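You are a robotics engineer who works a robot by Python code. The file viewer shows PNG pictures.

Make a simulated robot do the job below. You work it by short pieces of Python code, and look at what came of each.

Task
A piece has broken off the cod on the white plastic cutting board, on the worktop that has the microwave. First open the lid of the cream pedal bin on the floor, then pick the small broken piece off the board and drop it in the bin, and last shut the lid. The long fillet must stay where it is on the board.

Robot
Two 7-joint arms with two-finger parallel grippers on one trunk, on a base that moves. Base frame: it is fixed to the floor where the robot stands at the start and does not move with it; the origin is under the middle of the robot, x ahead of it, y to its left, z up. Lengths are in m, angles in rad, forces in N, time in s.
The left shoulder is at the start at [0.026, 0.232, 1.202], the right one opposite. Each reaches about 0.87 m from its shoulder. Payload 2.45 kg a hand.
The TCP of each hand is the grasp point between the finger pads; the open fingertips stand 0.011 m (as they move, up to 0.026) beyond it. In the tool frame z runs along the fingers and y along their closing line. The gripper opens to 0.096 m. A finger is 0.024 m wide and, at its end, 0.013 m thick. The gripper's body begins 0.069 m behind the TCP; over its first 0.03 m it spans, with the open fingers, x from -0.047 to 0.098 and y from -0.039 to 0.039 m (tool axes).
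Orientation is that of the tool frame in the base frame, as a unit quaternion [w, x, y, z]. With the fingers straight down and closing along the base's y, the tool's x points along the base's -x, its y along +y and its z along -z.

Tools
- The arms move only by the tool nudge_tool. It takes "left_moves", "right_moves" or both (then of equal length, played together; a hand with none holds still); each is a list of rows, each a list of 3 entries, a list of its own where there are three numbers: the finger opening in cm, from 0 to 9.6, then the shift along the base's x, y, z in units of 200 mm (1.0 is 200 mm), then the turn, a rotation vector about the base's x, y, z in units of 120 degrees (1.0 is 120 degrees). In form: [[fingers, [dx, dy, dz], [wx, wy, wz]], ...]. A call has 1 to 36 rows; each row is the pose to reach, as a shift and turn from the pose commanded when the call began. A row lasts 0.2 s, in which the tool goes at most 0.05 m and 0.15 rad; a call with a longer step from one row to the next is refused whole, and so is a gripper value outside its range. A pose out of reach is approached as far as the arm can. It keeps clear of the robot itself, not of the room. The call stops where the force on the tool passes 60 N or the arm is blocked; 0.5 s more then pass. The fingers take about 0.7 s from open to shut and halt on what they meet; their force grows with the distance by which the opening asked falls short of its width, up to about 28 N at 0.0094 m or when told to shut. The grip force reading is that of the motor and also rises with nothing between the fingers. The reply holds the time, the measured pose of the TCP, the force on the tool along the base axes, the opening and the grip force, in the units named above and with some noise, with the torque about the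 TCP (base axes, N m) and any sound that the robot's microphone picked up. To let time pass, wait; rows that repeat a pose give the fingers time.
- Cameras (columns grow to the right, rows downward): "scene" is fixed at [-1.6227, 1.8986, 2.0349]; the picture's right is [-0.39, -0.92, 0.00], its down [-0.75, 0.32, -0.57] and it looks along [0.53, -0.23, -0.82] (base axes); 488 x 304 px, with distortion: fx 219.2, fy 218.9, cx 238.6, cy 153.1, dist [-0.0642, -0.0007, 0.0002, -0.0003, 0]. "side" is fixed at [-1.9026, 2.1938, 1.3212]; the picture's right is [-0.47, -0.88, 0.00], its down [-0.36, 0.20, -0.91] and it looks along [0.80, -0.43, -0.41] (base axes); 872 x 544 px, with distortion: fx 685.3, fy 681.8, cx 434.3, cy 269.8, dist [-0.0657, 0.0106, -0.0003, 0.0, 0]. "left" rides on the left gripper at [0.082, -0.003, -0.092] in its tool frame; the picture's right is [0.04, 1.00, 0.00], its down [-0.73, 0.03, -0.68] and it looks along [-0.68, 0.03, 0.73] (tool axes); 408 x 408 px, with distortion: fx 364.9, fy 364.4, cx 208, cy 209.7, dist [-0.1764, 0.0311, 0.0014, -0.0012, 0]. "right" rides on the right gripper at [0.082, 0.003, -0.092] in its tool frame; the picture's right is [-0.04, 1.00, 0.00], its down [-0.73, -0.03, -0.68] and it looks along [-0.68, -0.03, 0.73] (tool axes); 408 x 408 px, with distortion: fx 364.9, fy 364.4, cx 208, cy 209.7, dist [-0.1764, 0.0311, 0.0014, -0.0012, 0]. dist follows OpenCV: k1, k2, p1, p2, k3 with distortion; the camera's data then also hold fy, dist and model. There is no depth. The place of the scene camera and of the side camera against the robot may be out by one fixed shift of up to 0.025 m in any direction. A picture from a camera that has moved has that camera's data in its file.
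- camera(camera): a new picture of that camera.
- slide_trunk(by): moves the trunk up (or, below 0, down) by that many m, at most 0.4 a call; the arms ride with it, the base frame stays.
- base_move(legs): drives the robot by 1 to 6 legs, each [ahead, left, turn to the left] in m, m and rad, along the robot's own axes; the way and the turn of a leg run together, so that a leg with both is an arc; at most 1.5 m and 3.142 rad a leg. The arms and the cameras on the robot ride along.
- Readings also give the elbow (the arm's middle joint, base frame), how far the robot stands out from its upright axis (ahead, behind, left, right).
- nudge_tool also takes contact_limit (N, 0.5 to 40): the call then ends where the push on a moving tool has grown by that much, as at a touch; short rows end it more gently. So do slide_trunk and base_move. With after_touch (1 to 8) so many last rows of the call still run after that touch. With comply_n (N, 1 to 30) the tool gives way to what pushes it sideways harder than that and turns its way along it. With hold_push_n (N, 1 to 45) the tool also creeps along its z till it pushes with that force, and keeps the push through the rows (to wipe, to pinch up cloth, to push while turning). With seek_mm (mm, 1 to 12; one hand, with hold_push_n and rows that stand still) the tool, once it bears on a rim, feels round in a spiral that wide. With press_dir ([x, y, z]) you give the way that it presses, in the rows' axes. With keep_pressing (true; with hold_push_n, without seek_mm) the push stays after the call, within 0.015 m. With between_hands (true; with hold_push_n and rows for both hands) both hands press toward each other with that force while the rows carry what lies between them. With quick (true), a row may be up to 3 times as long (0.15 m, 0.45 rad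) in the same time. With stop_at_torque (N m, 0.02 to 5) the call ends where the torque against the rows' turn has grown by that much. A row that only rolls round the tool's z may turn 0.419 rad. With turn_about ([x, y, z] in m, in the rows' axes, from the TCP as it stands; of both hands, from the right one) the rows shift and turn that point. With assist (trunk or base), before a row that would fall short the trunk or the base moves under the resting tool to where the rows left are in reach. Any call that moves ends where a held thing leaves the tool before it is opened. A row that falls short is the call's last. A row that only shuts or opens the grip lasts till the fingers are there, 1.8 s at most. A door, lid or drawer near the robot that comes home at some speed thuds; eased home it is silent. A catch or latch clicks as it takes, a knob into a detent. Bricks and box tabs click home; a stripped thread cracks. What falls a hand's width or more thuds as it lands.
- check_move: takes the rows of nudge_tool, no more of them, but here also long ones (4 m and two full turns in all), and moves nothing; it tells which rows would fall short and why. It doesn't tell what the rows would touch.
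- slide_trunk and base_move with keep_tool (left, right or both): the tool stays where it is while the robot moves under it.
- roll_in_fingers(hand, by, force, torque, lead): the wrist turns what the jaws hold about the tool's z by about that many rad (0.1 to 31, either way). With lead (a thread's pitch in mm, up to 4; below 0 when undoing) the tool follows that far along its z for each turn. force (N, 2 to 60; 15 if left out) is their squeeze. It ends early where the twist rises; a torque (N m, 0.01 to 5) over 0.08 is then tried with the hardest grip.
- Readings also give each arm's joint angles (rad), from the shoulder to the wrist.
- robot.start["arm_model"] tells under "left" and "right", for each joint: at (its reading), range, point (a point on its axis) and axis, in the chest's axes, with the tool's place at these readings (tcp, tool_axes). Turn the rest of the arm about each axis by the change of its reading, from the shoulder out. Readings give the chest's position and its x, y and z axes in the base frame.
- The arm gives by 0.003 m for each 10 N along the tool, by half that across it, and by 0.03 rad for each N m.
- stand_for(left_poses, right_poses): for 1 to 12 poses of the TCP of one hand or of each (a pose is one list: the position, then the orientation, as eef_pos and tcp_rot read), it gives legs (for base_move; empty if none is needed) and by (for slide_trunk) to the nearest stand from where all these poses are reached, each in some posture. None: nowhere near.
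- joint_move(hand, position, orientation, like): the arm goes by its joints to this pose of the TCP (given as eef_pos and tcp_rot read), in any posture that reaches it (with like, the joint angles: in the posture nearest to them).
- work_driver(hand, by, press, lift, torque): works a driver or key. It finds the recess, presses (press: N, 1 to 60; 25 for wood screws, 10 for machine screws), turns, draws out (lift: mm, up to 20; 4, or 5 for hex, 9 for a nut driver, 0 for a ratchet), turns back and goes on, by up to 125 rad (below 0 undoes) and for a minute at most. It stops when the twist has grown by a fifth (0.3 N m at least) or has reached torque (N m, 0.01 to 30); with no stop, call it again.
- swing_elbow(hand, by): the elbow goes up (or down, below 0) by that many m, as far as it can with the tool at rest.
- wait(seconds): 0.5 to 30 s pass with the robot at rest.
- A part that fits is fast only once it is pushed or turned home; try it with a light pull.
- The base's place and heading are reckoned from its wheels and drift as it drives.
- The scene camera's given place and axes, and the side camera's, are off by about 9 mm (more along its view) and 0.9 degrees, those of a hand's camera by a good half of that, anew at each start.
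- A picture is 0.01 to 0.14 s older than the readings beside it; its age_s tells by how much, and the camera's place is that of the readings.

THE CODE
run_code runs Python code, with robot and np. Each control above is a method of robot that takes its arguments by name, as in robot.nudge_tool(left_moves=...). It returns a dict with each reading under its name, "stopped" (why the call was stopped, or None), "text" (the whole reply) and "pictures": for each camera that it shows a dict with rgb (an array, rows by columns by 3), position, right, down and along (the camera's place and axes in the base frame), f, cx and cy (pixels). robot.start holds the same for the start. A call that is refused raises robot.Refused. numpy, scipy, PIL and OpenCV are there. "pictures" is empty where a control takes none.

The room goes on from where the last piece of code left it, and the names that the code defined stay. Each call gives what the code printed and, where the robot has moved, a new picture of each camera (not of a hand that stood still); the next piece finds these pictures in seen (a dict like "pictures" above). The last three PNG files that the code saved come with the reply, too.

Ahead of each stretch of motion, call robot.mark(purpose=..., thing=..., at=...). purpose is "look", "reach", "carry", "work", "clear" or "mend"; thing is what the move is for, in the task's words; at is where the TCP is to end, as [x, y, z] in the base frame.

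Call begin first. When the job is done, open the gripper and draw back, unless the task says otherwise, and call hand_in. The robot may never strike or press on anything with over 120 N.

Request:
begin()

```text
The code runs in /workdir/runs/start0.
t: 0.0
left_eef_pos: [0.3913, 0.2273, 0.7654]
left_tcp_rot: [-0.001, 0.0, 1.0, 0.0]
left_ft_force: [-0.1, 0.3, 0.0]
left_ft_torque: [0.01, 0.06, 0.02]
left_finger_gap: 0.0962
left_grasp_force: 0.1
left_joint angles: [0.133, 0.112, -0.101, 1.927, 0.133, -2.012, 0.148]
left_elbow: [0.0906, 0.2699, 0.8639]
right_eef_pos: [0.4228, -0.1591, 0.8257]
right_tcp_rot: [0.0, 0.0, 1.0, 0.0]
right_ft_force: [0.4, -0.5, 0.1]
right_ft_torque: [0.01, 0.01, -0.01]
right_finger_gap: 0.0961
right_grasp_force: 0.0
right_joint angles: [0.628, 0.546, -0.824, 1.901, 0.826, -1.866, 0.92]
right_elbow: [0.214, -0.3914, 0.9613]
trunk travel left (down, up): [-0.369, 0.197]
robot x, y, heading: [-0.0014, -0.0006, 0.001]
stands out: [0.476, 0.309, 0.322, 0.47]
chest position: [0.0095, -0.0001, 1.2013]
chest axes: [[0.9994, 0.0, -0.0339], [0.0, 1.0, 0.0003], [0.0339, -0.0003, 0.9994]]
at 0 s; pictures: scene, right, left, side
```

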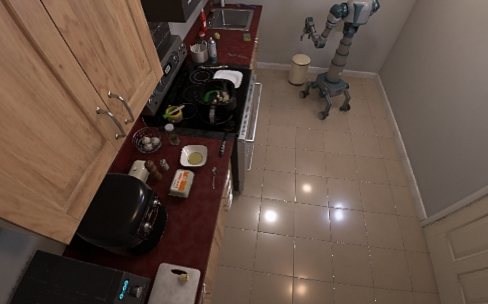

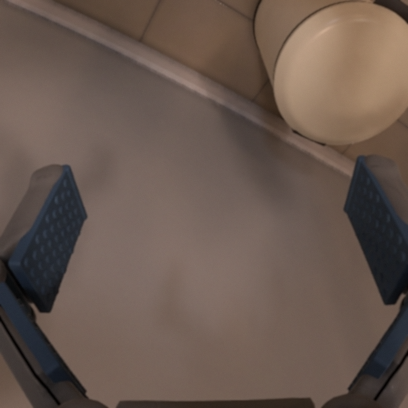

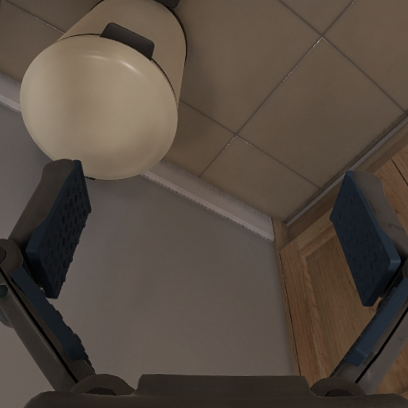

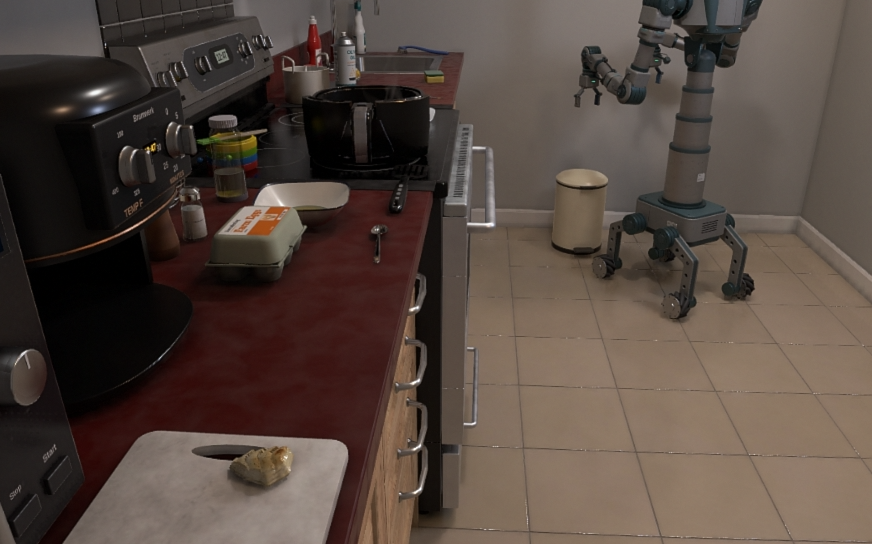

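```python
import cv2, json
from PIL import Image
S=robot.start
print(S.keys())
print(S['text'])
print(S['arm_model'])
for k,p in S['pictures'].items():
    print(k,{a:b for a,b in p.items() if a!='rgb'})
def save(p,name,scale=2,box=None):
    im=p['rgb'] if isinstance(p,dict) else p
    im=np.asarray(im).astype(np.uint8)
    if box: im=im[box[1]:box[3],box[0]:box[2]]
    im=cv2.resize(im,None,fx=scale,fy=scale,interpolation=cv2.INTER_CUBIC)
    Image.fromarray(im).save(name)
P0=S['pictures']
save(P0['scene'],'a.png',3)
save(P0['left'],'b.png',2.5)
save(P0['side'],'c.png',5,(520,140,760,330))
```

```text
dict_keys(['stopped', 'text', 't', 'left_eef_pos', 'left_tcp_rot', 'left_ft_force', 'left_ft_torque', 'left_finger_gap', 'left_grasp_force', 'left_joint angles', 'left_elbow', 'right_eef_pos', 'right_tcp_rot', 'right_ft_force', 'right_ft_torque', 'right_finger_gap', 'right_grasp_force', 'right_joint angles', 'right_elbow', 'trunk travel left (down, up)', 'robot x, y, heading', 'stands out', 'chest position', 'chest axes', 'pictures', 'arm_model'])
t: 0.0
left_eef_pos: [0.3913, 0.2273, 0.7654]
left_tcp_rot: [-0.001, 0.0, 1.0, 0.0]
left_ft_force: [-0.1, 0.3, 0.0]
left_ft_torque: [0.01, 0.06, 0.02]
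left_finger_gap: 0.0962
left_grasp_force: 0.1
left_joint angles: [0.133, 0.112, -0.101, 1.927, 0.133, -2.012, 0.148]
left_elbow: [0.0906, 0.2699, 0.8639]
right_eef_pos: [0.4228, -0.1591, 0.8257]
right_tcp_rot: [0.0, 0.0, 1.0, 0.0]
right_ft_force: [0.4, -0.5, 0.1]
right_ft_torque: [0.01, 0.01, -0.01]
right_finger_gap: 0.0961
right_grasp_force: 0.0
right_joint angles: [0.628, 0.546, -0.824, 1.901, 0.826, -1.866, 0.92]
right_elbow: [0.214, -0.3914, 0.9613]
trunk travel left (down, up): [-0.369, 0.197]
robot x, y, heading: [-0.0014, -0.0006, 0.001]
stands out: [0.476, 0.309, 0.322, 0.47]
chest position: [0.0095, -0.0001, 1.2013]
chest axes: [[0.9994, 0.0, -0.0339], [0.0, 1.0, 0.0003], [0.0339, -0.0003, 0.9994]]
{'left': {'at': [0.13352, 0.11135, -0.10175, 1.92615, 0.13334, -2.01219, 0.148], 'range': [[-1.15192, 2.96706], [-0.40143, 2.56563], [-2.56563, 2.56563], [0.03491, 2.51327], [-2.86234, 2.86234], [-2.00713, 2.00713], [-3.00197, 3.00197]], 'point': [[0.0163, 0.1618, 0.0011], [0.0163, 0.2327, 0.0011], [0.0302, 0.2442, -0.1003], [0.0927, 0.2677, -0.333], [0.1961, 0.2563, -0.3133], [0.3853, 0.2276, -0.2144], [0.3873, 0.2276, -0.2693]], 'axis': [[0.0, -1.0, 0.0003], [0.9907, 0.0, 0.1361], [-0.1353, -0.1109, 0.9846], [-0.0856, -0.9887, -0.1231], [-0.8784, 0.1332, -0.459], [-0.1474, -0.9891, -0.005], [-0.0359, 0.0003, 0.9994]], 'slides': [False, False, False, False, False, False, False], 'tcp': [0.3927, 0.2275, -0.4208], 'tool_axes': [[-0.9994, 0.0, -0.0359], [0.0, 1.0, -0.0003], [0.0359, -0.0003, -0.9994]]}, 'right': {'at': [0.62832, 0.54646, -0.8231, 1.89979, 0.82589, -1.86576, 0.91926], 'range': [[-1.15192, 2.96706], [-0.40143, 2.56563], [-2.56563, 2.56563], [0.03491, 2.51327], [-2.86234, 2.86234], [-2.00713, 2.00713], [-3.00197, 3.00197]], 'point': [[0.0163, -0.1611, 0.0012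], [0.0163, -0.232, 0.0012], [0.0682, -0.2856, -0.0698], [0.2129, -0.3914, -0.2325], [0.2927, -0.3231, -0.2199], [0.4154, -0.1592, -0.1528], [0.4174, -0.1592, -0.2078]], 'axis': [[0.0, -1.0, 0.0003], [-0.8072, -0.0002, -0.5903], [0.5043, -0.5199, -0.6895], [0.3833, -0.5807, 0.7182], [0.5694, 0.7608, 0.3114], [0.7945, -0.6066, 0.0295], [0.0366, -0.0006, -0.9993]], 'slides': [False, False, False, False, False, False, False], 'tcp': [0.4229, -0.1593, -0.3593], 'tool_axes': [[-0.9993, 0.0002, -0.0366], [0.0002, 1.0, -0.0006], [0.0366, -0.0006, -0.9993]]}}
scene {'position': array([-1.6227,  1.8986,  2.0349]), 'right': array([-0.3933, -0.9194,  0.    ]), 'down': array([-0.7528,  0.322 , -0.5742]), 'along': array([ 0.5279, -0.2258, -0.8187]), 'f': 219.2, 'cx': 238.6, 'cy': 153.1, 'fy': 218.9, 'dist': array([-0.0642, -0.0007,  0.0002, -0.0003,  0.    ]), 'model': 'radial', 'age_s': 0.043}
right {'position': array([ 0.3405, -0.1586,  0.9175]), 'right': array([0.0414, 0.9992, 0.0018]), 'down': array([ 0.7345, -0.0316,  0.6778]), 'along': array([ 0.6772, -0.0267, -0.7352]), 'f': 364.9, 'cx': 208.0, 'cy': 209.7, 'fy': 364.4, 'dist': array([-0.1764,  0.0311,  0.0014, -0.0012,  0.    ]), 'model': 'radial', 'age_s': 0.038}
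left {'position': array([0.3109, 0.2249, 0.8572]), 'right': array([-0.0419,  0.9991,  0.0011]), 'down': array([0.7344, 0.03  , 0.6779]), 'along': array([ 0.6773,  0.0293, -0.7351]), 'f': 364.9, 'cx': 208.0, 'cy': 209.7, 'fy': 364.4, 'dist': array([-0.1764,  0.0311,  0.0014, -0.0012,  0.    ]), 'model': 'radial', 'age_s': 0.035}
side {'position': array([-1.9026,  2.1938,  1.3212]), 'right': array([-0.4741, -0.8805,  0.    ]), 'down': array([-0.3638,  0.1959, -0.9107]), 'along': array([ 0.8018, -0.4317, -0.4131]), 'f': 685.3, 'cx': 434.3, 'cy': 269.8, 'fy': 681.8, 'dist': array([-0.0657,  0.0106, -0.0003,  0.    ,  0.    ]), 'model': 'radial', 'age_s': 0.023}
at 0 s; pictures: a.png, b.png, c.png
```

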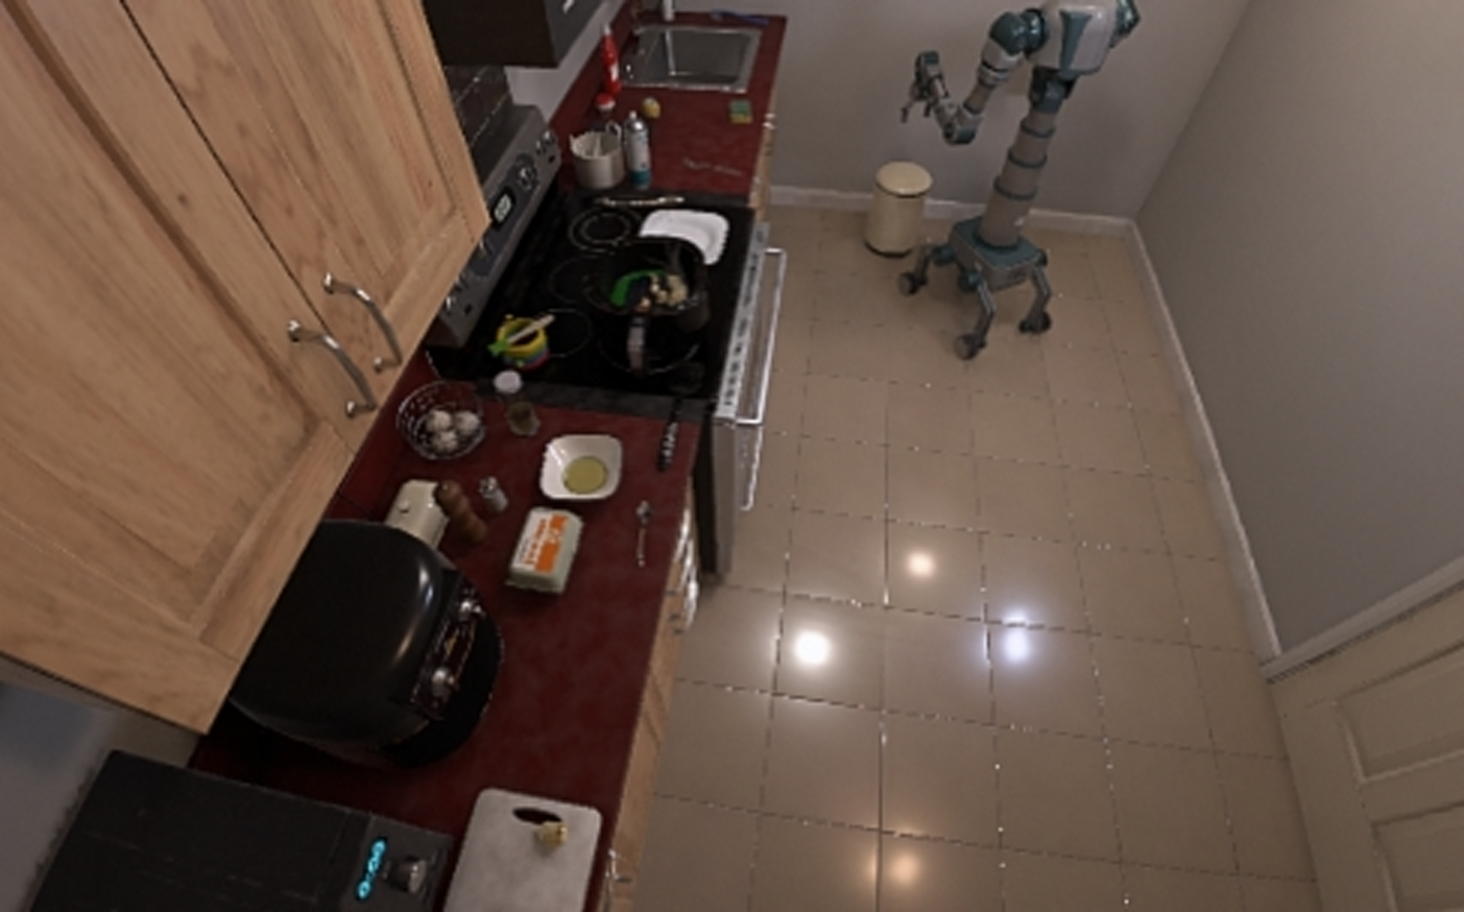

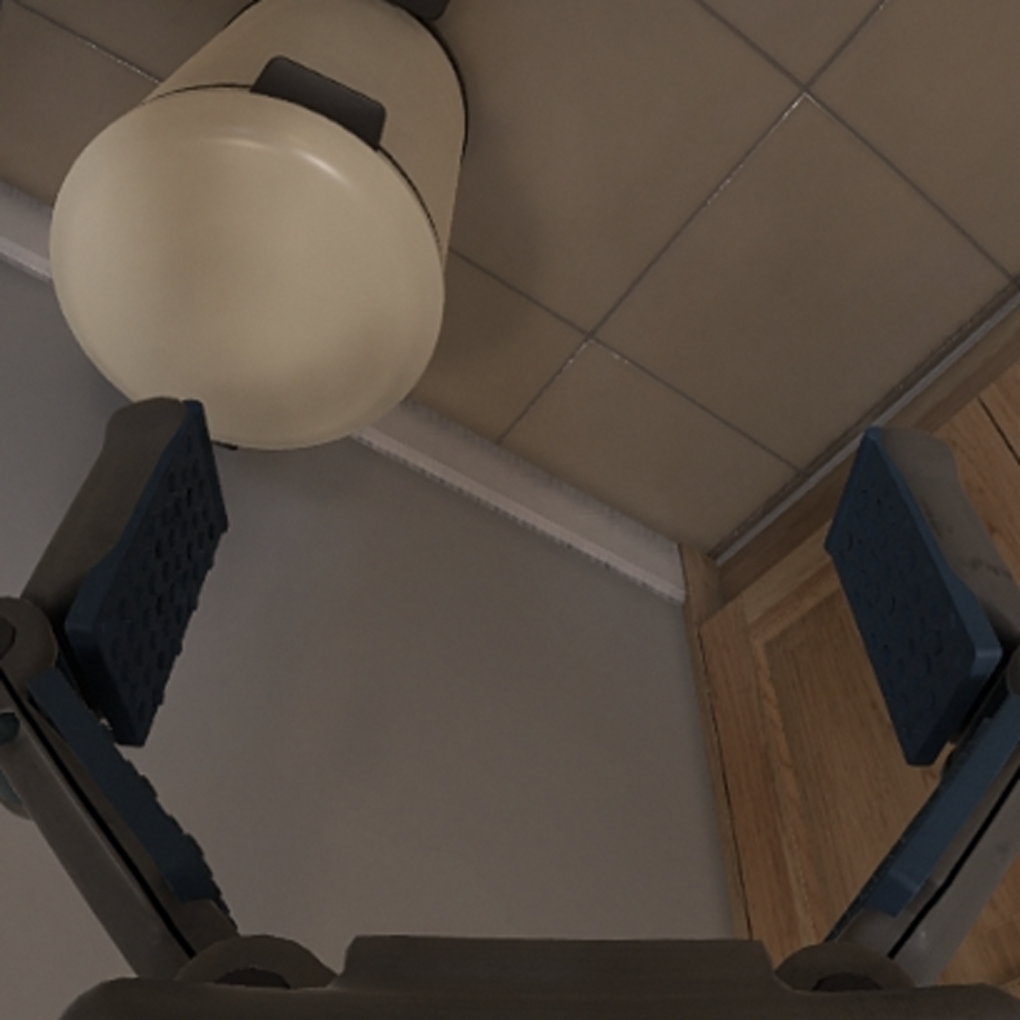

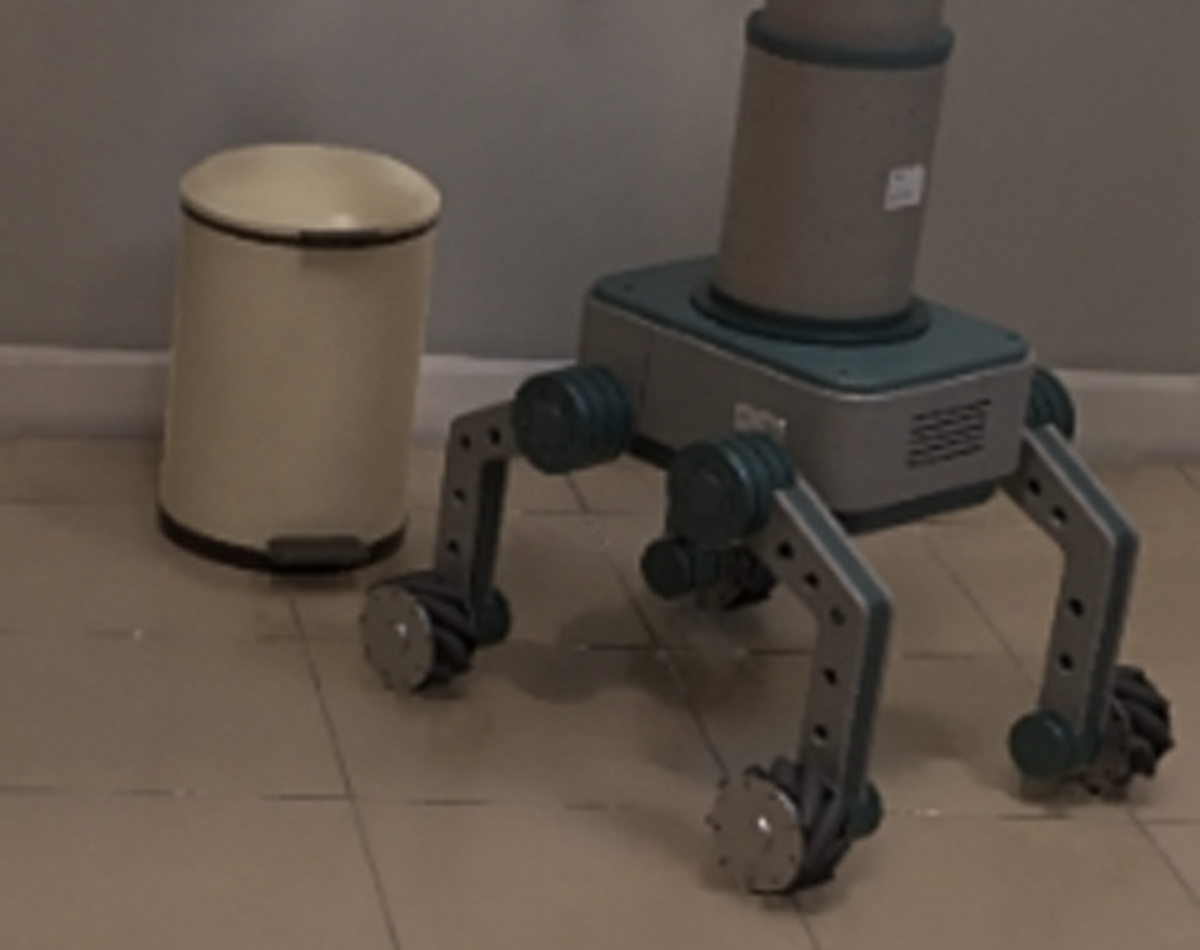

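```python
from scipy.spatial.transform import Rotation as R
from scipy.optimize import least_squares
np.set_printoptions(precision=4,suppress=True,linewidth=160)
def Kmat(p): return np.array([[p['f'],0,p['cx']],[0,p.get('fy',p['f']),p['cy']],[0,0,1.]])
def Rc(p): return np.array([p['right'],p['down'],p['along']]).T
def ray(p,u,v):
    n=cv2.undistortPointsIter(np.array([[[u,v]]],float),Kmat(p),np.array(p['dist'],float),None,None,(3,100,1e-9))[0,0]
    d=Rc(p)@np.array([n[0],n[1],1]); return np.array(p['position']),d/np.linalg.norm(d)
def onz(p,u,v,z):
    o,d=ray(p,u,v); return o+d*(z-o[2])/d[2]
def proj(p,X):
    X=np.atleast_2d(np.array(X,float)); Xc=(X-p['position'])@Rc(p)
    return cv2.projectPoints(Xc,np.zeros(3),np.zeros(3),Kmat(p),np.array(p['dist'],float))[0][:,0]
def tri(*obs):
    A=np.zeros((3,3));b=np.zeros(3);rs=[]
    for p,u,v in obs:
        o,d=ray(p,u,v);M=np.eye(3)-np.outer(d,d);A+=M;b+=M@o;rs.append((o,M))
    X=np.linalg.solve(A,b);return X,[round(float(np.linalg.norm(M@(X-o))),4) for o,M in rs]
L,Rr,SD,SC=P0['left'],P0['right'],P0['side'],P0['scene']
print('tab R corner',tri((L,275/2.5,56/2.5),(SD,520+384/5,140+237/5)))
print('tab L corner',tri((L,386/2.5,105/2.5),(SD,520+301/5,140+238/5)))
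print('piece',tri((SC,552/3,833/3),(SD,263,467)))
print('board corners',tri((SC,484/3,790/3),(SD,143,432)),tri((SC,602/3,811/3),(SD,347,442)))
for n,(u,v) in dict(a=(405,403),b=(680,545),c=(805,92),d=(590,338),e=(715,562),f=(1015,290),g=(500,440),h=(800,470)).items(): print(n,onz(L,u/2.5,v/2.5,0))
for n,(u,v) in dict(corner=(1128,234),door=(1265,675),wl=(775,203),stove=(720,580)).items(): print(n,onz(SC,u/3,v/3,0))
for n,(u,v) in dict(corner=(797,233),r=(871,300),wl=(500,225),stove=(455,512)).items(): print(n,onz(SD,u,v,0))
save(Rr,'a.png',5,(228,0,408,180))
save(L,'b.png',5,(0,0,210,210))
save(SD,'c.png',4,(100,400,400,544))
```

```text
tab R corner (array([0.4304, 0.0934, 0.3616]), [0.0124, 0.0124])
tab L corner (array([0.4614, 0.1567, 0.3614]), [0.005, 0.005])
piece (array([-1.438 ,  2.0972,  0.9291]), [0.0101, 0.0101])
board corners (array([-1.3408,  2.1806,  0.9292]), [0.0114, 0.0114]) (array([-1.4355,  2.0191,  0.9245]), [0.0111, 0.0111])
a [0.9172 0.1197 0.    ]
b [1.1291 0.4707 0.    ]
c [0.5422 0.5013 0.    ]
d [0.8228 0.3234 0.    ]
e [1.1588 0.5234 0.    ]
f [0.7283 0.7869 0.    ]
g [0.9664 0.2298 0.    ]
h [0.9953 0.6005 0.    ]
corner [ 0.1665 -1.2102  0.    ]
door [-1.7908  0.0415  0.    ]
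wl [1.0891 0.3983 0.    ]
stove [-0.7714  1.5191  0.    ]
corner [ 0.1574 -1.1434  0.    ]
r [-0.5225 -0.7093  0.    ]
wl [1.0159 0.2148 0.    ]
stove [-0.7287  1.4999  0.    ]
at 0 s; pictures: a.png, b.png, c.png
```

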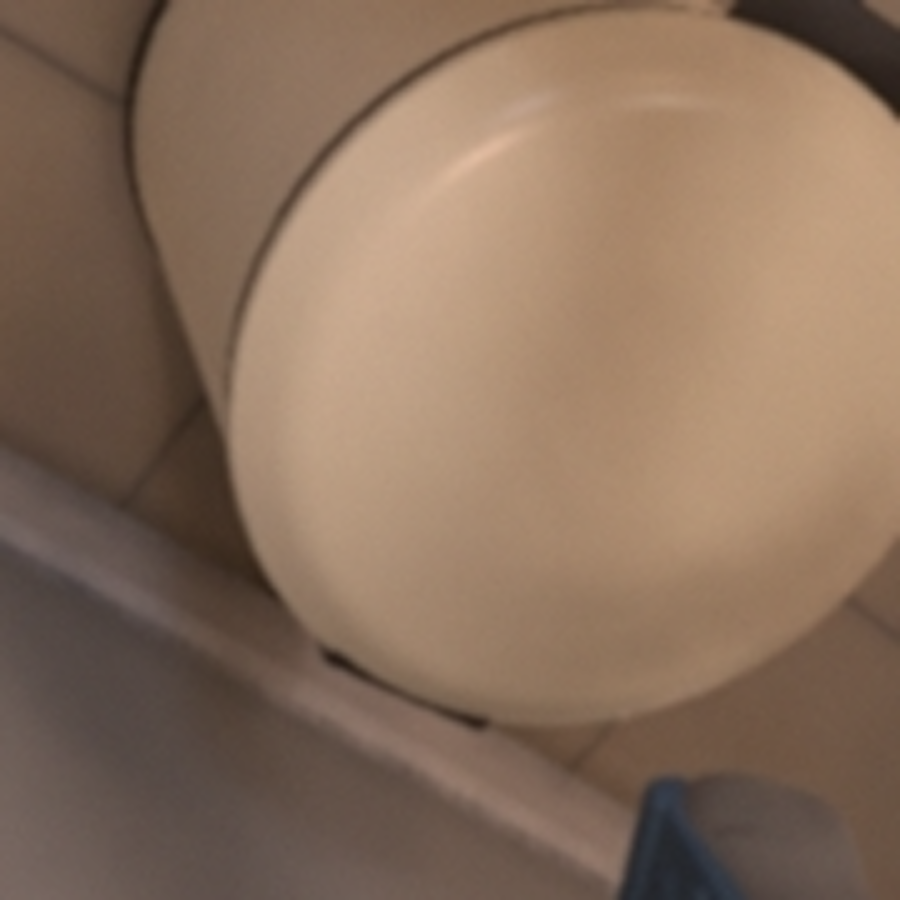

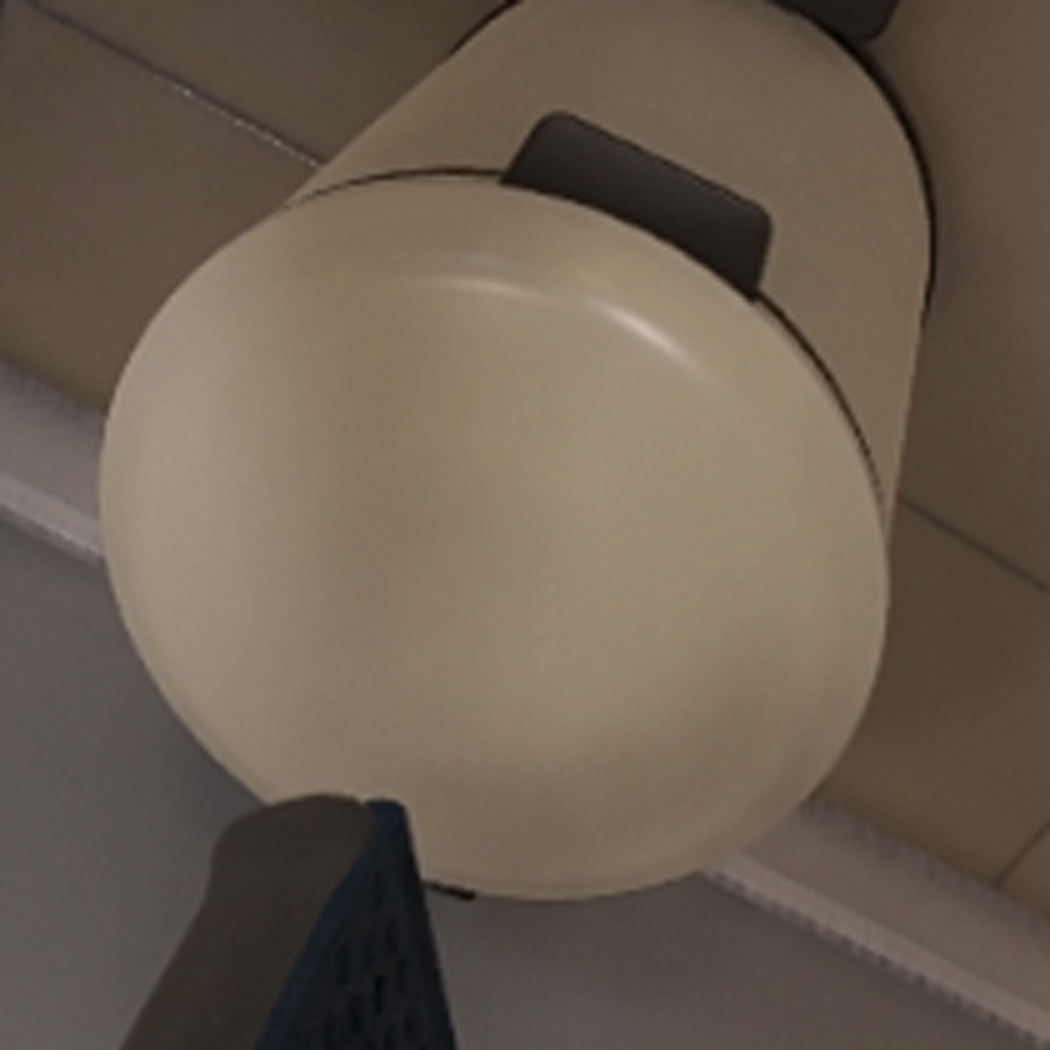

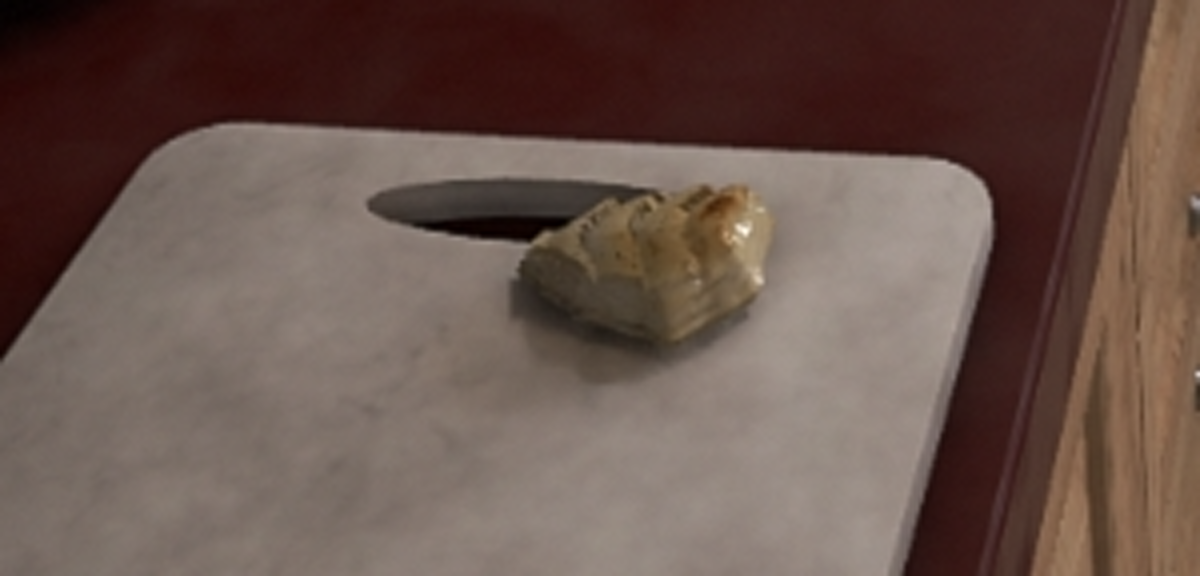

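```python
def px(U,V,s,o=(0,0)): return ((U+.5)/s-.5+o[0],(V+.5)/s-.5+o[1])
lp=[px(*q,5) for q in [(100,490),(110,400),(160,310),(240,235),(340,192),(450,178),(540,192),(650,235),(750,300),(820,385),(870,480),(888,580),(880,670),(840,765),(770,835),(680,880),(560,899),(470,892),(250,790),(180,715),(125,615)]]
rp=[px(*q,5,(228,0)) for q in [(228,420),(240,330),(290,215),(380,105),(500,35),(620,8),(730,17),(820,52),(898,120),(898,535),(820,625),(720,690),(620,718),(540,724),(450,710),(340,655),(280,595),(240,510)]]
def res(x):
    return [np.linalg.norm(onz(p,*q,x[2])[:2]-x[:2])-x[3] for p,qs in((L,lp),(Rr,rp)) for q in qs]
s=least_squares(res,[.56,.06,.37,.12]);print(s.x,np.round(s.fun,4))
print('hinge end',tri((L,*px(474,897,5)),(Rr,*px(485,727,5,(228,0)))))
print('tab root',tri((L,*px(500,182,5)),(Rr,*px(727,16,5,(228,0)))))
for z in (.35,.36,.37,.38):
    print(z,[onz(L,*px(*q,5),z)[:2] for q in [(500,182),(552,105),(778,210),(755,300)]],[onz(Rr,*px(*q,5,(228,0)),z)[:2] for q in [(320,655),(485,727)]])
print(tri((SD,*px(181,190,5,(520,140))),(SC,877/3,179/3)))
# side camera: bin bottom / top
for q in [(160,520),(408,530),(285,575),(270,555),(368,555)]: print(onz(SD,*px(*q,5,(520,140)),0))
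print('hand check',proj(SD,[S['left_eef_pos'],S['right_eef_pos']]),proj(SC,[S['left_eef_pos'],S['right_eef_pos']]))
save(SD,'a.png',6,(560,0,760,140))
save(SD,'b.png',10,(540,160,630,265))
```

```text
[0.5805 0.0655 0.3553 0.1258] [-0.0026 -0.002  -0.0033 -0.0031 -0.0031 -0.0026 -0.0031 -0.0035 -0.0022 -0.0028 -0.0018 -0.0015 -0.0004  0.0015  0.002   0.0021  0.0016  0.0017  0.0007
 -0.0009 -0.0022  0.0012  0.0021  0.003   0.0052  0.005   0.0044  0.0038  0.0035  0.0024  0.0002  0.0013  0.0015 -0.001  -0.002  -0.0028 -0.0023 -0.0006
  0.0004]
hinge end (array([0.7053, 0.0422, 0.3569]), [0.0009, 0.0009])
tab root (array([0.4557, 0.0841, 0.3533]), [0.0034, 0.0034])
0.35 [array([0.4602, 0.0834]), array([0.4392, 0.1   ]), array([0.4679, 0.1599]), array([0.4939, 0.1525])] [array([ 0.6767, -0.0215]), array([0.7087, 0.0443])]
0.36 [array([0.4573, 0.0862]), array([0.4366, 0.1025]), array([0.4648, 0.1612]), array([0.4903, 0.1539])] [array([ 0.6708, -0.0239]), array([0.7022, 0.0407])]
0.37 [array([0.4544, 0.089 ]), array([0.4341, 0.1049]), array([0.4617, 0.1625]), array([0.4867, 0.1553])] [array([ 0.6648, -0.0263]), array([0.6957, 0.0372])]
0.38 [array([0.4514, 0.0918]), array([0.4316, 0.1074]), array([0.4586, 0.1638]), array([0.4831, 0.1568])] [array([ 0.6589, -0.0287]), array([0.6892, 0.0336])]
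(array([0.5911, 0.1762, 0.3757]), [0.0141, 0.0141])
[0.6643 0.131  0.    ]
[ 0.5229 -0.076   0.    ]
[0.4899 0.1101 0.    ]
[0.5374 0.0906 0.    ]
[0.4908 0.0038 0.    ]
hand check [[584.5106 104.1764]
 [647.2354  82.7442]] [[302.7609  39.0083]
 [329.2942  27.4582]]
at 0 s; pictures: a.png, b.png
```

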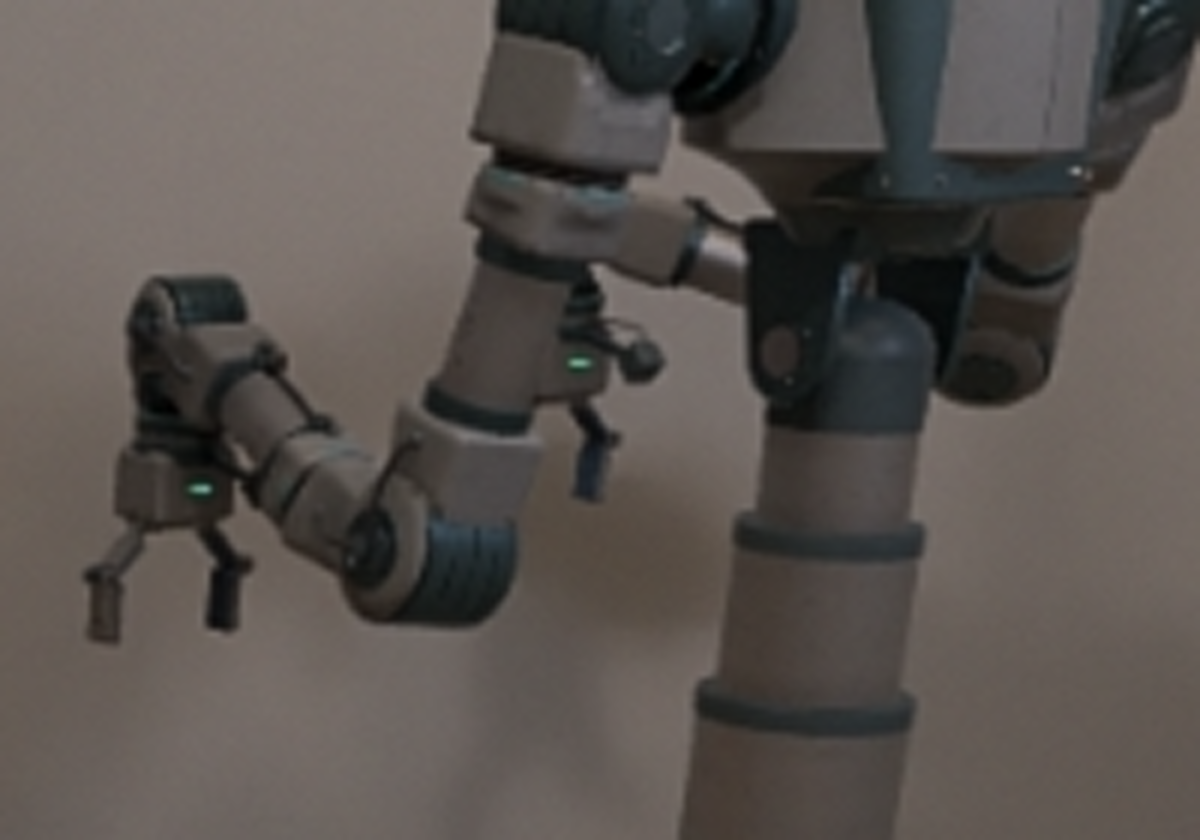

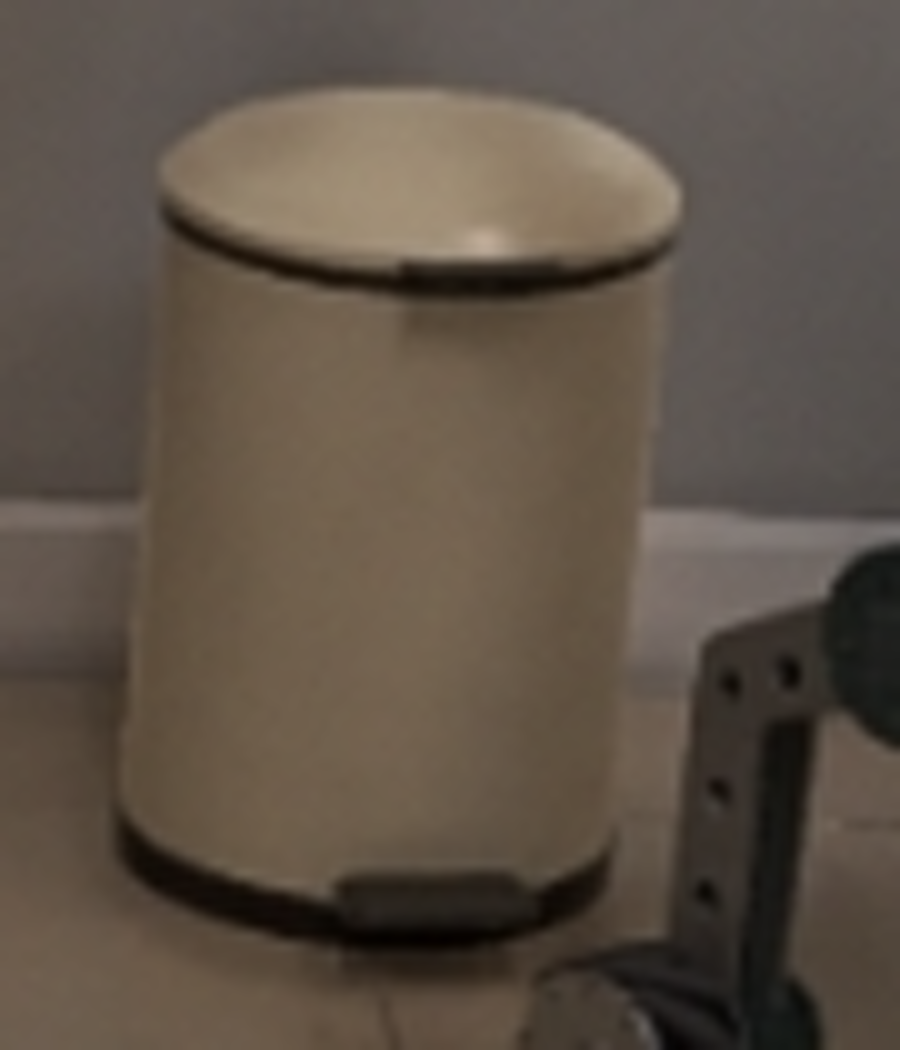

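```python
def q2R(q): return R.from_quat([q[1],q[2],q[3],q[0]])
def R2q(r):
    q=r.as_quat(); return [float(q[3]),float(q[0]),float(q[1]),float(q[2])]
def pose(p,r): return [float(v) for v in p]+R2q(r)
ang=np.radians(-26); b=np.array([np.cos(ang),np.sin(ang),0]); a=np.array([-b[1],b[0],0]); Z=np.array([0,0,1.])
H=np.array([.688,.013,.352]); TAB=np.array([.452,.131,.353])
def grip_R(yaw,ysign,pitch=0):
    z=R.from_rotvec(Z*np.radians(yaw)).apply(b); y=Z*ysign; x=np.cross(y,z)
    return R.from_rotvec(a*np.radians(pitch))*R.from_matrix(np.array([x,y,z]).T)
def arc(p,r,th,H_=None):
    H_=H if H_ is None else H_
    Q=R.from_rotvec(a*np.radians(th)); return H_+Q.apply(p-H_),Q*r
for hand,yaws in (('left',(0,-20,-40,-60)),('right',(0,30,60))):
  for yaw in yaws:
    for ys in (1,-1):
        r=grip_R(yaw,ys)
        ps=[pose(TAB-r.apply([0,0,.05]),r)]+[pose(*arc(TAB,r,t)) for t in (0,25,50,75,95)]
        try:
            o=robot.stand_for(**{hand+'_poses':ps}); print(hand,yaw,ys,o['text'])
        except Exception as e: print(hand,yaw,ys,e)
```

```text
left 0 1 legs: [[0.0, 0.0, -0.524]]
by: -0.3
left 0 -1 legs: [[0.0, 0.0, -0.524]]
by: -0.3
left -20 1 legs: [[0.15, 0.0, 0.0]]
by: -0.3
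left -20 -1 legs: [[0.15, 0.0, 0.0]]
by: -0.3
left -40 1 legs: [[0.15, 0.15, 0.0], [0.0, 0.0, -0.262]]
by: -0.3
left -40 -1 legs: [[0.15, 0.0, 0.0]]
by: -0.3
left -60 1 legs: [[0.225, 0.075, 0.0]]
by: -0.3
left -60 -1 legs: [[0.15, 0.15, 0.0], [0.0, 0.0, -0.262]]
by: -0.3
right 0 1 legs: [[0.15, 0.525, 0.0]]
by: -0.3
right 0 -1 legs: [[0.15, 0.525, 0.0]]
by: -0.3
right 30 1 legs: [[0.075, 0.375, 0.0]]
by: -0.3
right 30 -1 legs: [[0.075, 0.375, 0.0]]
by: -0.3
right 60 1 legs: [[0.075, 0.225, 0.0]]
by: -0.3
right 60 -1 legs: [[0.075, 0.225, 0.0]]
by: -0.3
at 0 s; pictures: scene, side
```

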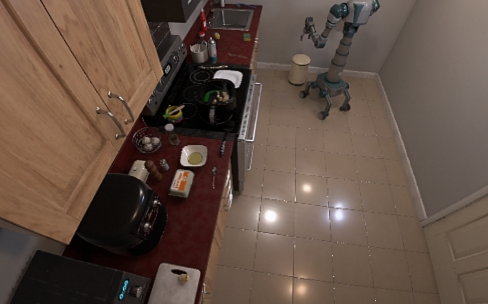

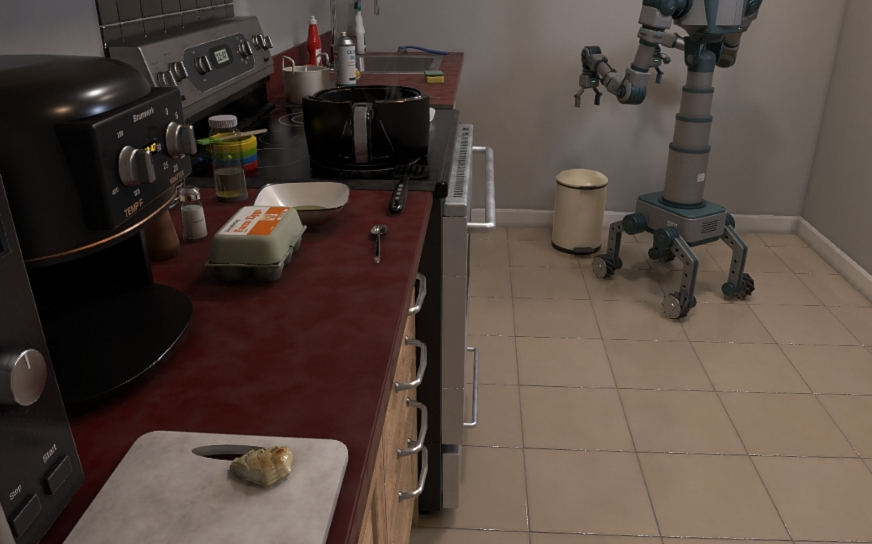

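```python
from scipy.spatial.transform import Slerp
last=dict(S)
def upd(o,show=True):
    global last
    last.update({k:v for k,v in o.items() if k!='pictures'})
    if show: print(o['text'])
    return o
def cur(h): return np.array(last[h+'_eef_pos']),q2R(last[h+'_tcp_rot'])
def torows(h,poses):
    p0,r0=cur(h)
    return [[float(g),[float(v) for v in (p-p0)/.2],[float(v) for v in (r*r0.inv()).as_rotvec()/np.radians(120)]] for p,r,g in poses]
def seg(p0,r0,g0,p1,r1,g1,ds=.04,da=.12,n=None,ctrl=None,ease=True):
    Ln=np.linalg.norm(p1-p0) if ctrl is None else np.linalg.norm(ctrl-p0)+np.linalg.norm(p1-ctrl)
    A=(r1*r0.inv()).magnitude()
    n=n or max(1,int(np.ceil(max(Ln/ds,A/da))))
    w=np.ones(n)
    if ease and n>=5: w[0]=w[-1]=.5
    ts=np.cumsum(w)/w.sum(); sl=Slerp([0,1],R.concatenate([r0,r1]));out=[]
    for t in np.clip(ts,0,1):
        p=p0+(p1-p0)*t if ctrl is None else (1-t)**2*p0+2*t*(1-t)*ctrl+t*t*p1
        out.append((p,sl(t),g0+(g1-g0)*t))
    return out
RG=grip_R(0,1)
PRE=TAB-b*.055
robot.mark(purpose='reach',thing='lid of the cream pedal bin',at=[float(v) for v in PRE])
o=upd(robot.base_move(legs=[[0,0,-0.524]]))
p,r=cur('left')
path=seg(p,r,9.6,PRE+Z*.30,RG,5.0)
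print(len(path),robot.check_move(left_moves=torows('left',path))['text'])
ps=[pose(PRE,RG)]+[pose(*arc(TAB,RG,t)) for t in (0,25,50,75,95,105)]
print(robot.stand_for(left_poses=ps)['text'])
```

```text
t: 1.8
left_eef_pos: [0.4522, 0.001, 0.7668]
left_tcp_rot: [-0.001, 0.258, 0.966, 0.003]
left_ft_force: [-0.1, 0.3, -0.3]
left_ft_torque: [-0.01, 0.0, -0.01]
left_finger_gap: 0.0962
left_grasp_force: 0.0
left_joint angles: [0.134, 0.112, -0.103, 1.925, 0.133, -2.014, 0.148]
left_elbow: [0.2121, 0.1857, 0.866]
right_eef_pos: [0.2869, -0.3493, 0.8252]
right_tcp_rot: [-0.001, 0.258, 0.966, 0.002]
right_ft_force: [0.3, 0.2, 0.5]
right_ft_torque: [0.01, -0.02, 0.04]
right_finger_gap: 0.0961
right_grasp_force: 0.0
right_joint angles: [0.627, 0.548, -0.822, 1.901, 0.827, -1.866, 0.92]
right_elbow: [-0.0083, -0.4458, 0.9607]
trunk travel left (down, up): [-0.369, 0.197]
robot x, y, heading: [-0.0004, 0.0007, -0.521]
stands out: [0.476, 0.314, 0.322, 0.471]
chest position: [0.0076, -0.005, 1.2017]
chest axes: [[0.8665, -0.4981, -0.0339], [0.4984, 0.867, 0.0011], [0.0289, -0.0178, 0.9994]]
18 every row is in reach
legs: []
by: -0.3
at 2 s; pictures: scene, right, left, side
```

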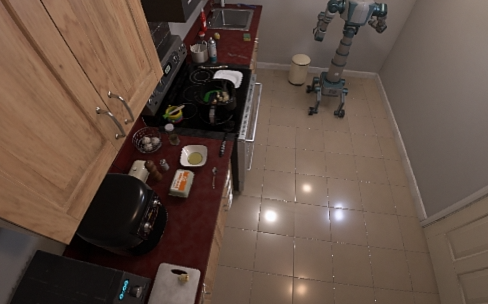

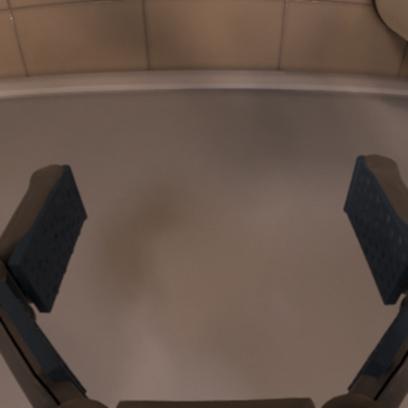

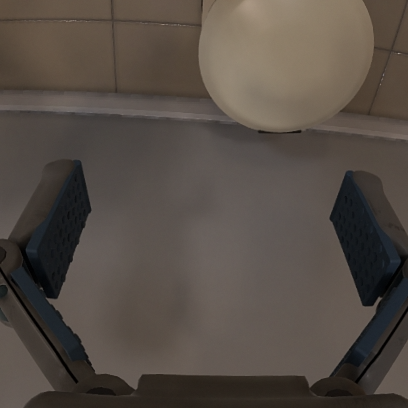

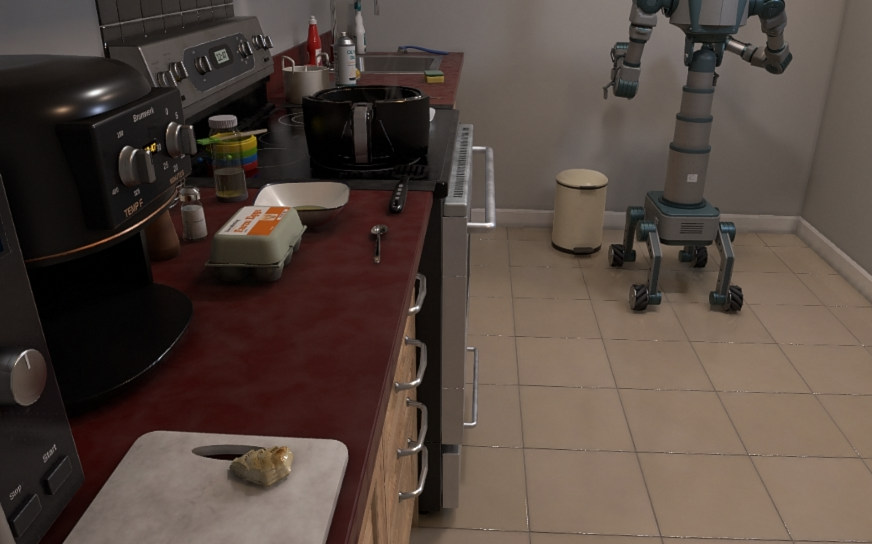

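```python
P1=dict(seen); L1=P1['left']
save(L1,'a.png',6,(190,0,390,150))
th=np.linspace(0,2*np.pi,40)
circ=np.c_[.5805+.1245*np.cos(th),.0655+.1245*np.sin(th),.355+0*th]
def overlay(p,pts,name,scale=4,box=None,gain=1.0):
    im=np.clip(np.asarray(p['rgb']).astype(float)*gain,0,255).astype(np.uint8); box=box or (0,0,im.shape[1],im.shape[0])
    im=cv2.resize(im[box[1]:box[3],box[0]:box[2]],None,fx=scale,fy=scale,interpolation=cv2.INTER_CUBIC)
    if len(pts):
      for u,v in proj(p,pts):
        if abs(u)<5000 and abs(v)<5000: cv2.circle(im,(int((u-box[0]+.5)*scale),int((v-box[1]+.5)*scale)),2,(0,255,0),-1)
    Image.fromarray(im).save(name)
overlay(L1,circ,'a.png',6,(190,0,390,150),1.4)
print([onz(L1,u,v,0) for u,v in[(10,90),(115,92),(205,97),(400,119)]])
```

```text
[array([ 0.4629, -0.5805,  0.    ]), array([ 0.611 , -0.3427,  0.    ]), array([ 0.7317, -0.1503,  0.    ]), array([1.0224, 0.3011, 0.    ])]
at 2 s; pictures: a.png
```

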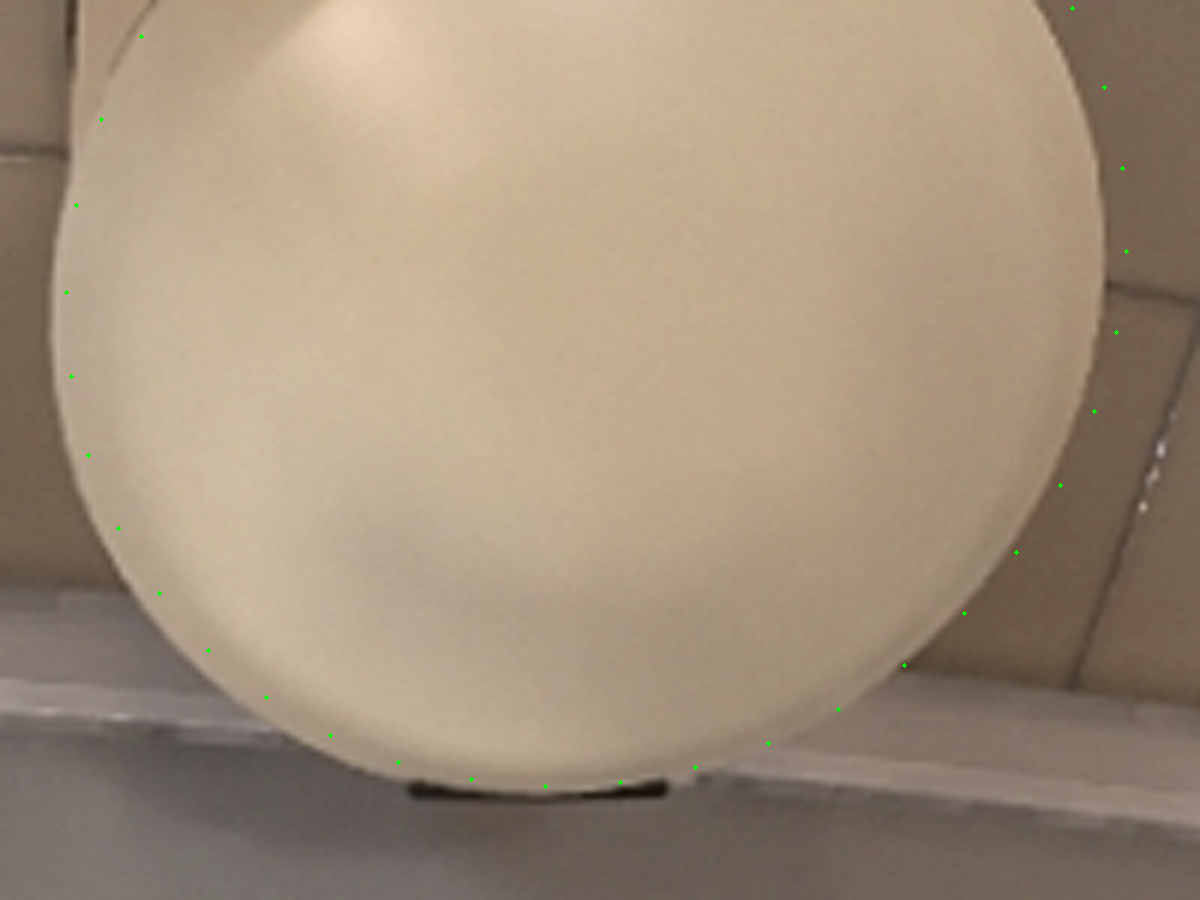

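```python
l1=[px(*q,6,(190,0)) for q in [(155,5),(100,95),(68,200),(51,320),(65,450),(120,575),(215,685),(340,765),(530,794),(700,772),(830,715),(950,622),(1050,485),(1100,320),(1100,180),(1075,80),(1035,2)]]
for views in ([(L,lp),(Rr,rp),(L1,l1)],[(L,lp),(L1,l1)]):
    s=least_squares(lambda x:[np.linalg.norm(onz(p,*q,x[2])[:2]-x[:2])-x[3] for p,qs in views for q in qs],[.56,.06,.37,.12]);print(s.x,np.std(s.fun))
h1,h2=onz(L1,*px(407,799,6,(190,0)),.355),onz(L1,*px(668,797,6,(190,0)),.355);print(h1,h2,np.degrees(np.arctan2(-(h2-h1)[0],(h2-h1)[1])))
```

```text
[0.581  0.0637 0.3543 0.1256] 0.0028365275720028497
[0.5899 0.0608 0.3403 0.1281] 0.0012422887227558472
[ 0.6779 -0.0266  0.355 ] [0.7088 0.0361 0.355 ] -26.19011440582216
at 2 s; pictures: none, as the robot has not moved
```

```python
TAB=np.array([.453,.130,.351]); PRE=TAB-b*.055
robot.mark(purpose='reach',thing='lid of the cream pedal bin',at=[float(v) for v in PRE])
p,r=cur('left')
path=seg(p,r,9.6,PRE+Z*.30,RG,5.0)
o=upd(robot.nudge_tool(left_moves=torows('left',path)))
if not o['stopped'] and np.linalg.norm(cur('left')[0]-PRE-Z*.3)<.01:
    o=upd(robot.slide_trunk(by=-0.30))
```

```text
t: 6.4
left_eef_pos: [0.4025, 0.1563, 0.6516]
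left_tcp_rot: [0.6, 0.601, 0.376, 0.373]
left_ft_force: [-0.7, -0.3, 0.5]
left_ft_torque: [0.02, 0.02, -0.02]
left_finger_gap: 0.0509
left_grasp_force: 0.0
left_joint angles: [-0.363, 0.641, -0.735, 1.33, -1.998, -1.14, 1.107]
left_elbow: [0.1546, 0.3966, 0.9278]
right_eef_pos: [0.2875, -0.3492, 0.8261]
right_tcp_rot: [-0.001, 0.258, 0.966, 0.0]
right_ft_force: [0.1, -0.5, -0.5]
right_ft_torque: [-0.01, -0.03, -0.03]
right_finger_gap: 0.0961
right_grasp_force: 0.1
right_joint angles: [0.63, 0.545, -0.822, 1.895, 0.827, -1.866, 0.918]
right_elbow: [-0.0079, -0.4464, 0.963]
left joints allow a turn about the tool's z of: [4.538, -1.92]
trunk travel left (down, up): [-0.369, 0.197]
robot x, y, heading: [-0.0004, 0.0007, -0.521]
stands out: [0.476, 0.314, 0.502, 0.468]
chest position: [0.0074, -0.0046, 1.2015]
chest axes: [[0.8665, -0.4981, -0.0328], [0.4983, 0.867, -0.0007], [0.0288, -0.0158, 0.9995]]
t: 10.7
left_eef_pos: [0.4023, 0.1555, 0.3507]
left_tcp_rot: [0.599, 0.601, 0.377, 0.372]
left_ft_force: [0.0, 0.8, -0.3]
left_ft_torque: [0.02, 0.02, -0.02]
left_finger_gap: 0.0509
left_grasp_force: 0.1
left_joint angles: [-0.093, 0.684, -0.801, 1.37, -2.002, -1.3, 1.103]
left_elbow: [0.2032, 0.3841, 0.6437]
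right_eef_pos: [0.2878, -0.3487, 0.526]
right_tcp_rot: [-0.001, 0.258, 0.966, 0.0]
right_ft_force: [-0.5, -0.3, -0.8]
right_ft_torque: [-0.01, 0.03, -0.02]
right_finger_gap: 0.0961
right_grasp_force: 0.0
right_joint angles: [0.799, 0.541, -0.7, 2.178, 0.726, -2.014, 0.974]
right_elbow: [0.0098, -0.4595, 0.6198]
trunk travel left (down, up): [-0.069, 0.497]
robot x, y, heading: [-0.0003, 0.0007, -0.521]
stands out: [0.476, 0.313, 0.514, 0.47]
chest position: [0.0782, -0.0446, 0.9018]
chest axes: [[0.7873, -0.4529, -0.4185], [0.4983, 0.867, -0.0008], [0.3632, -0.2079, 0.9082]]
at 11 s; pictures: scene, right, left, side
```

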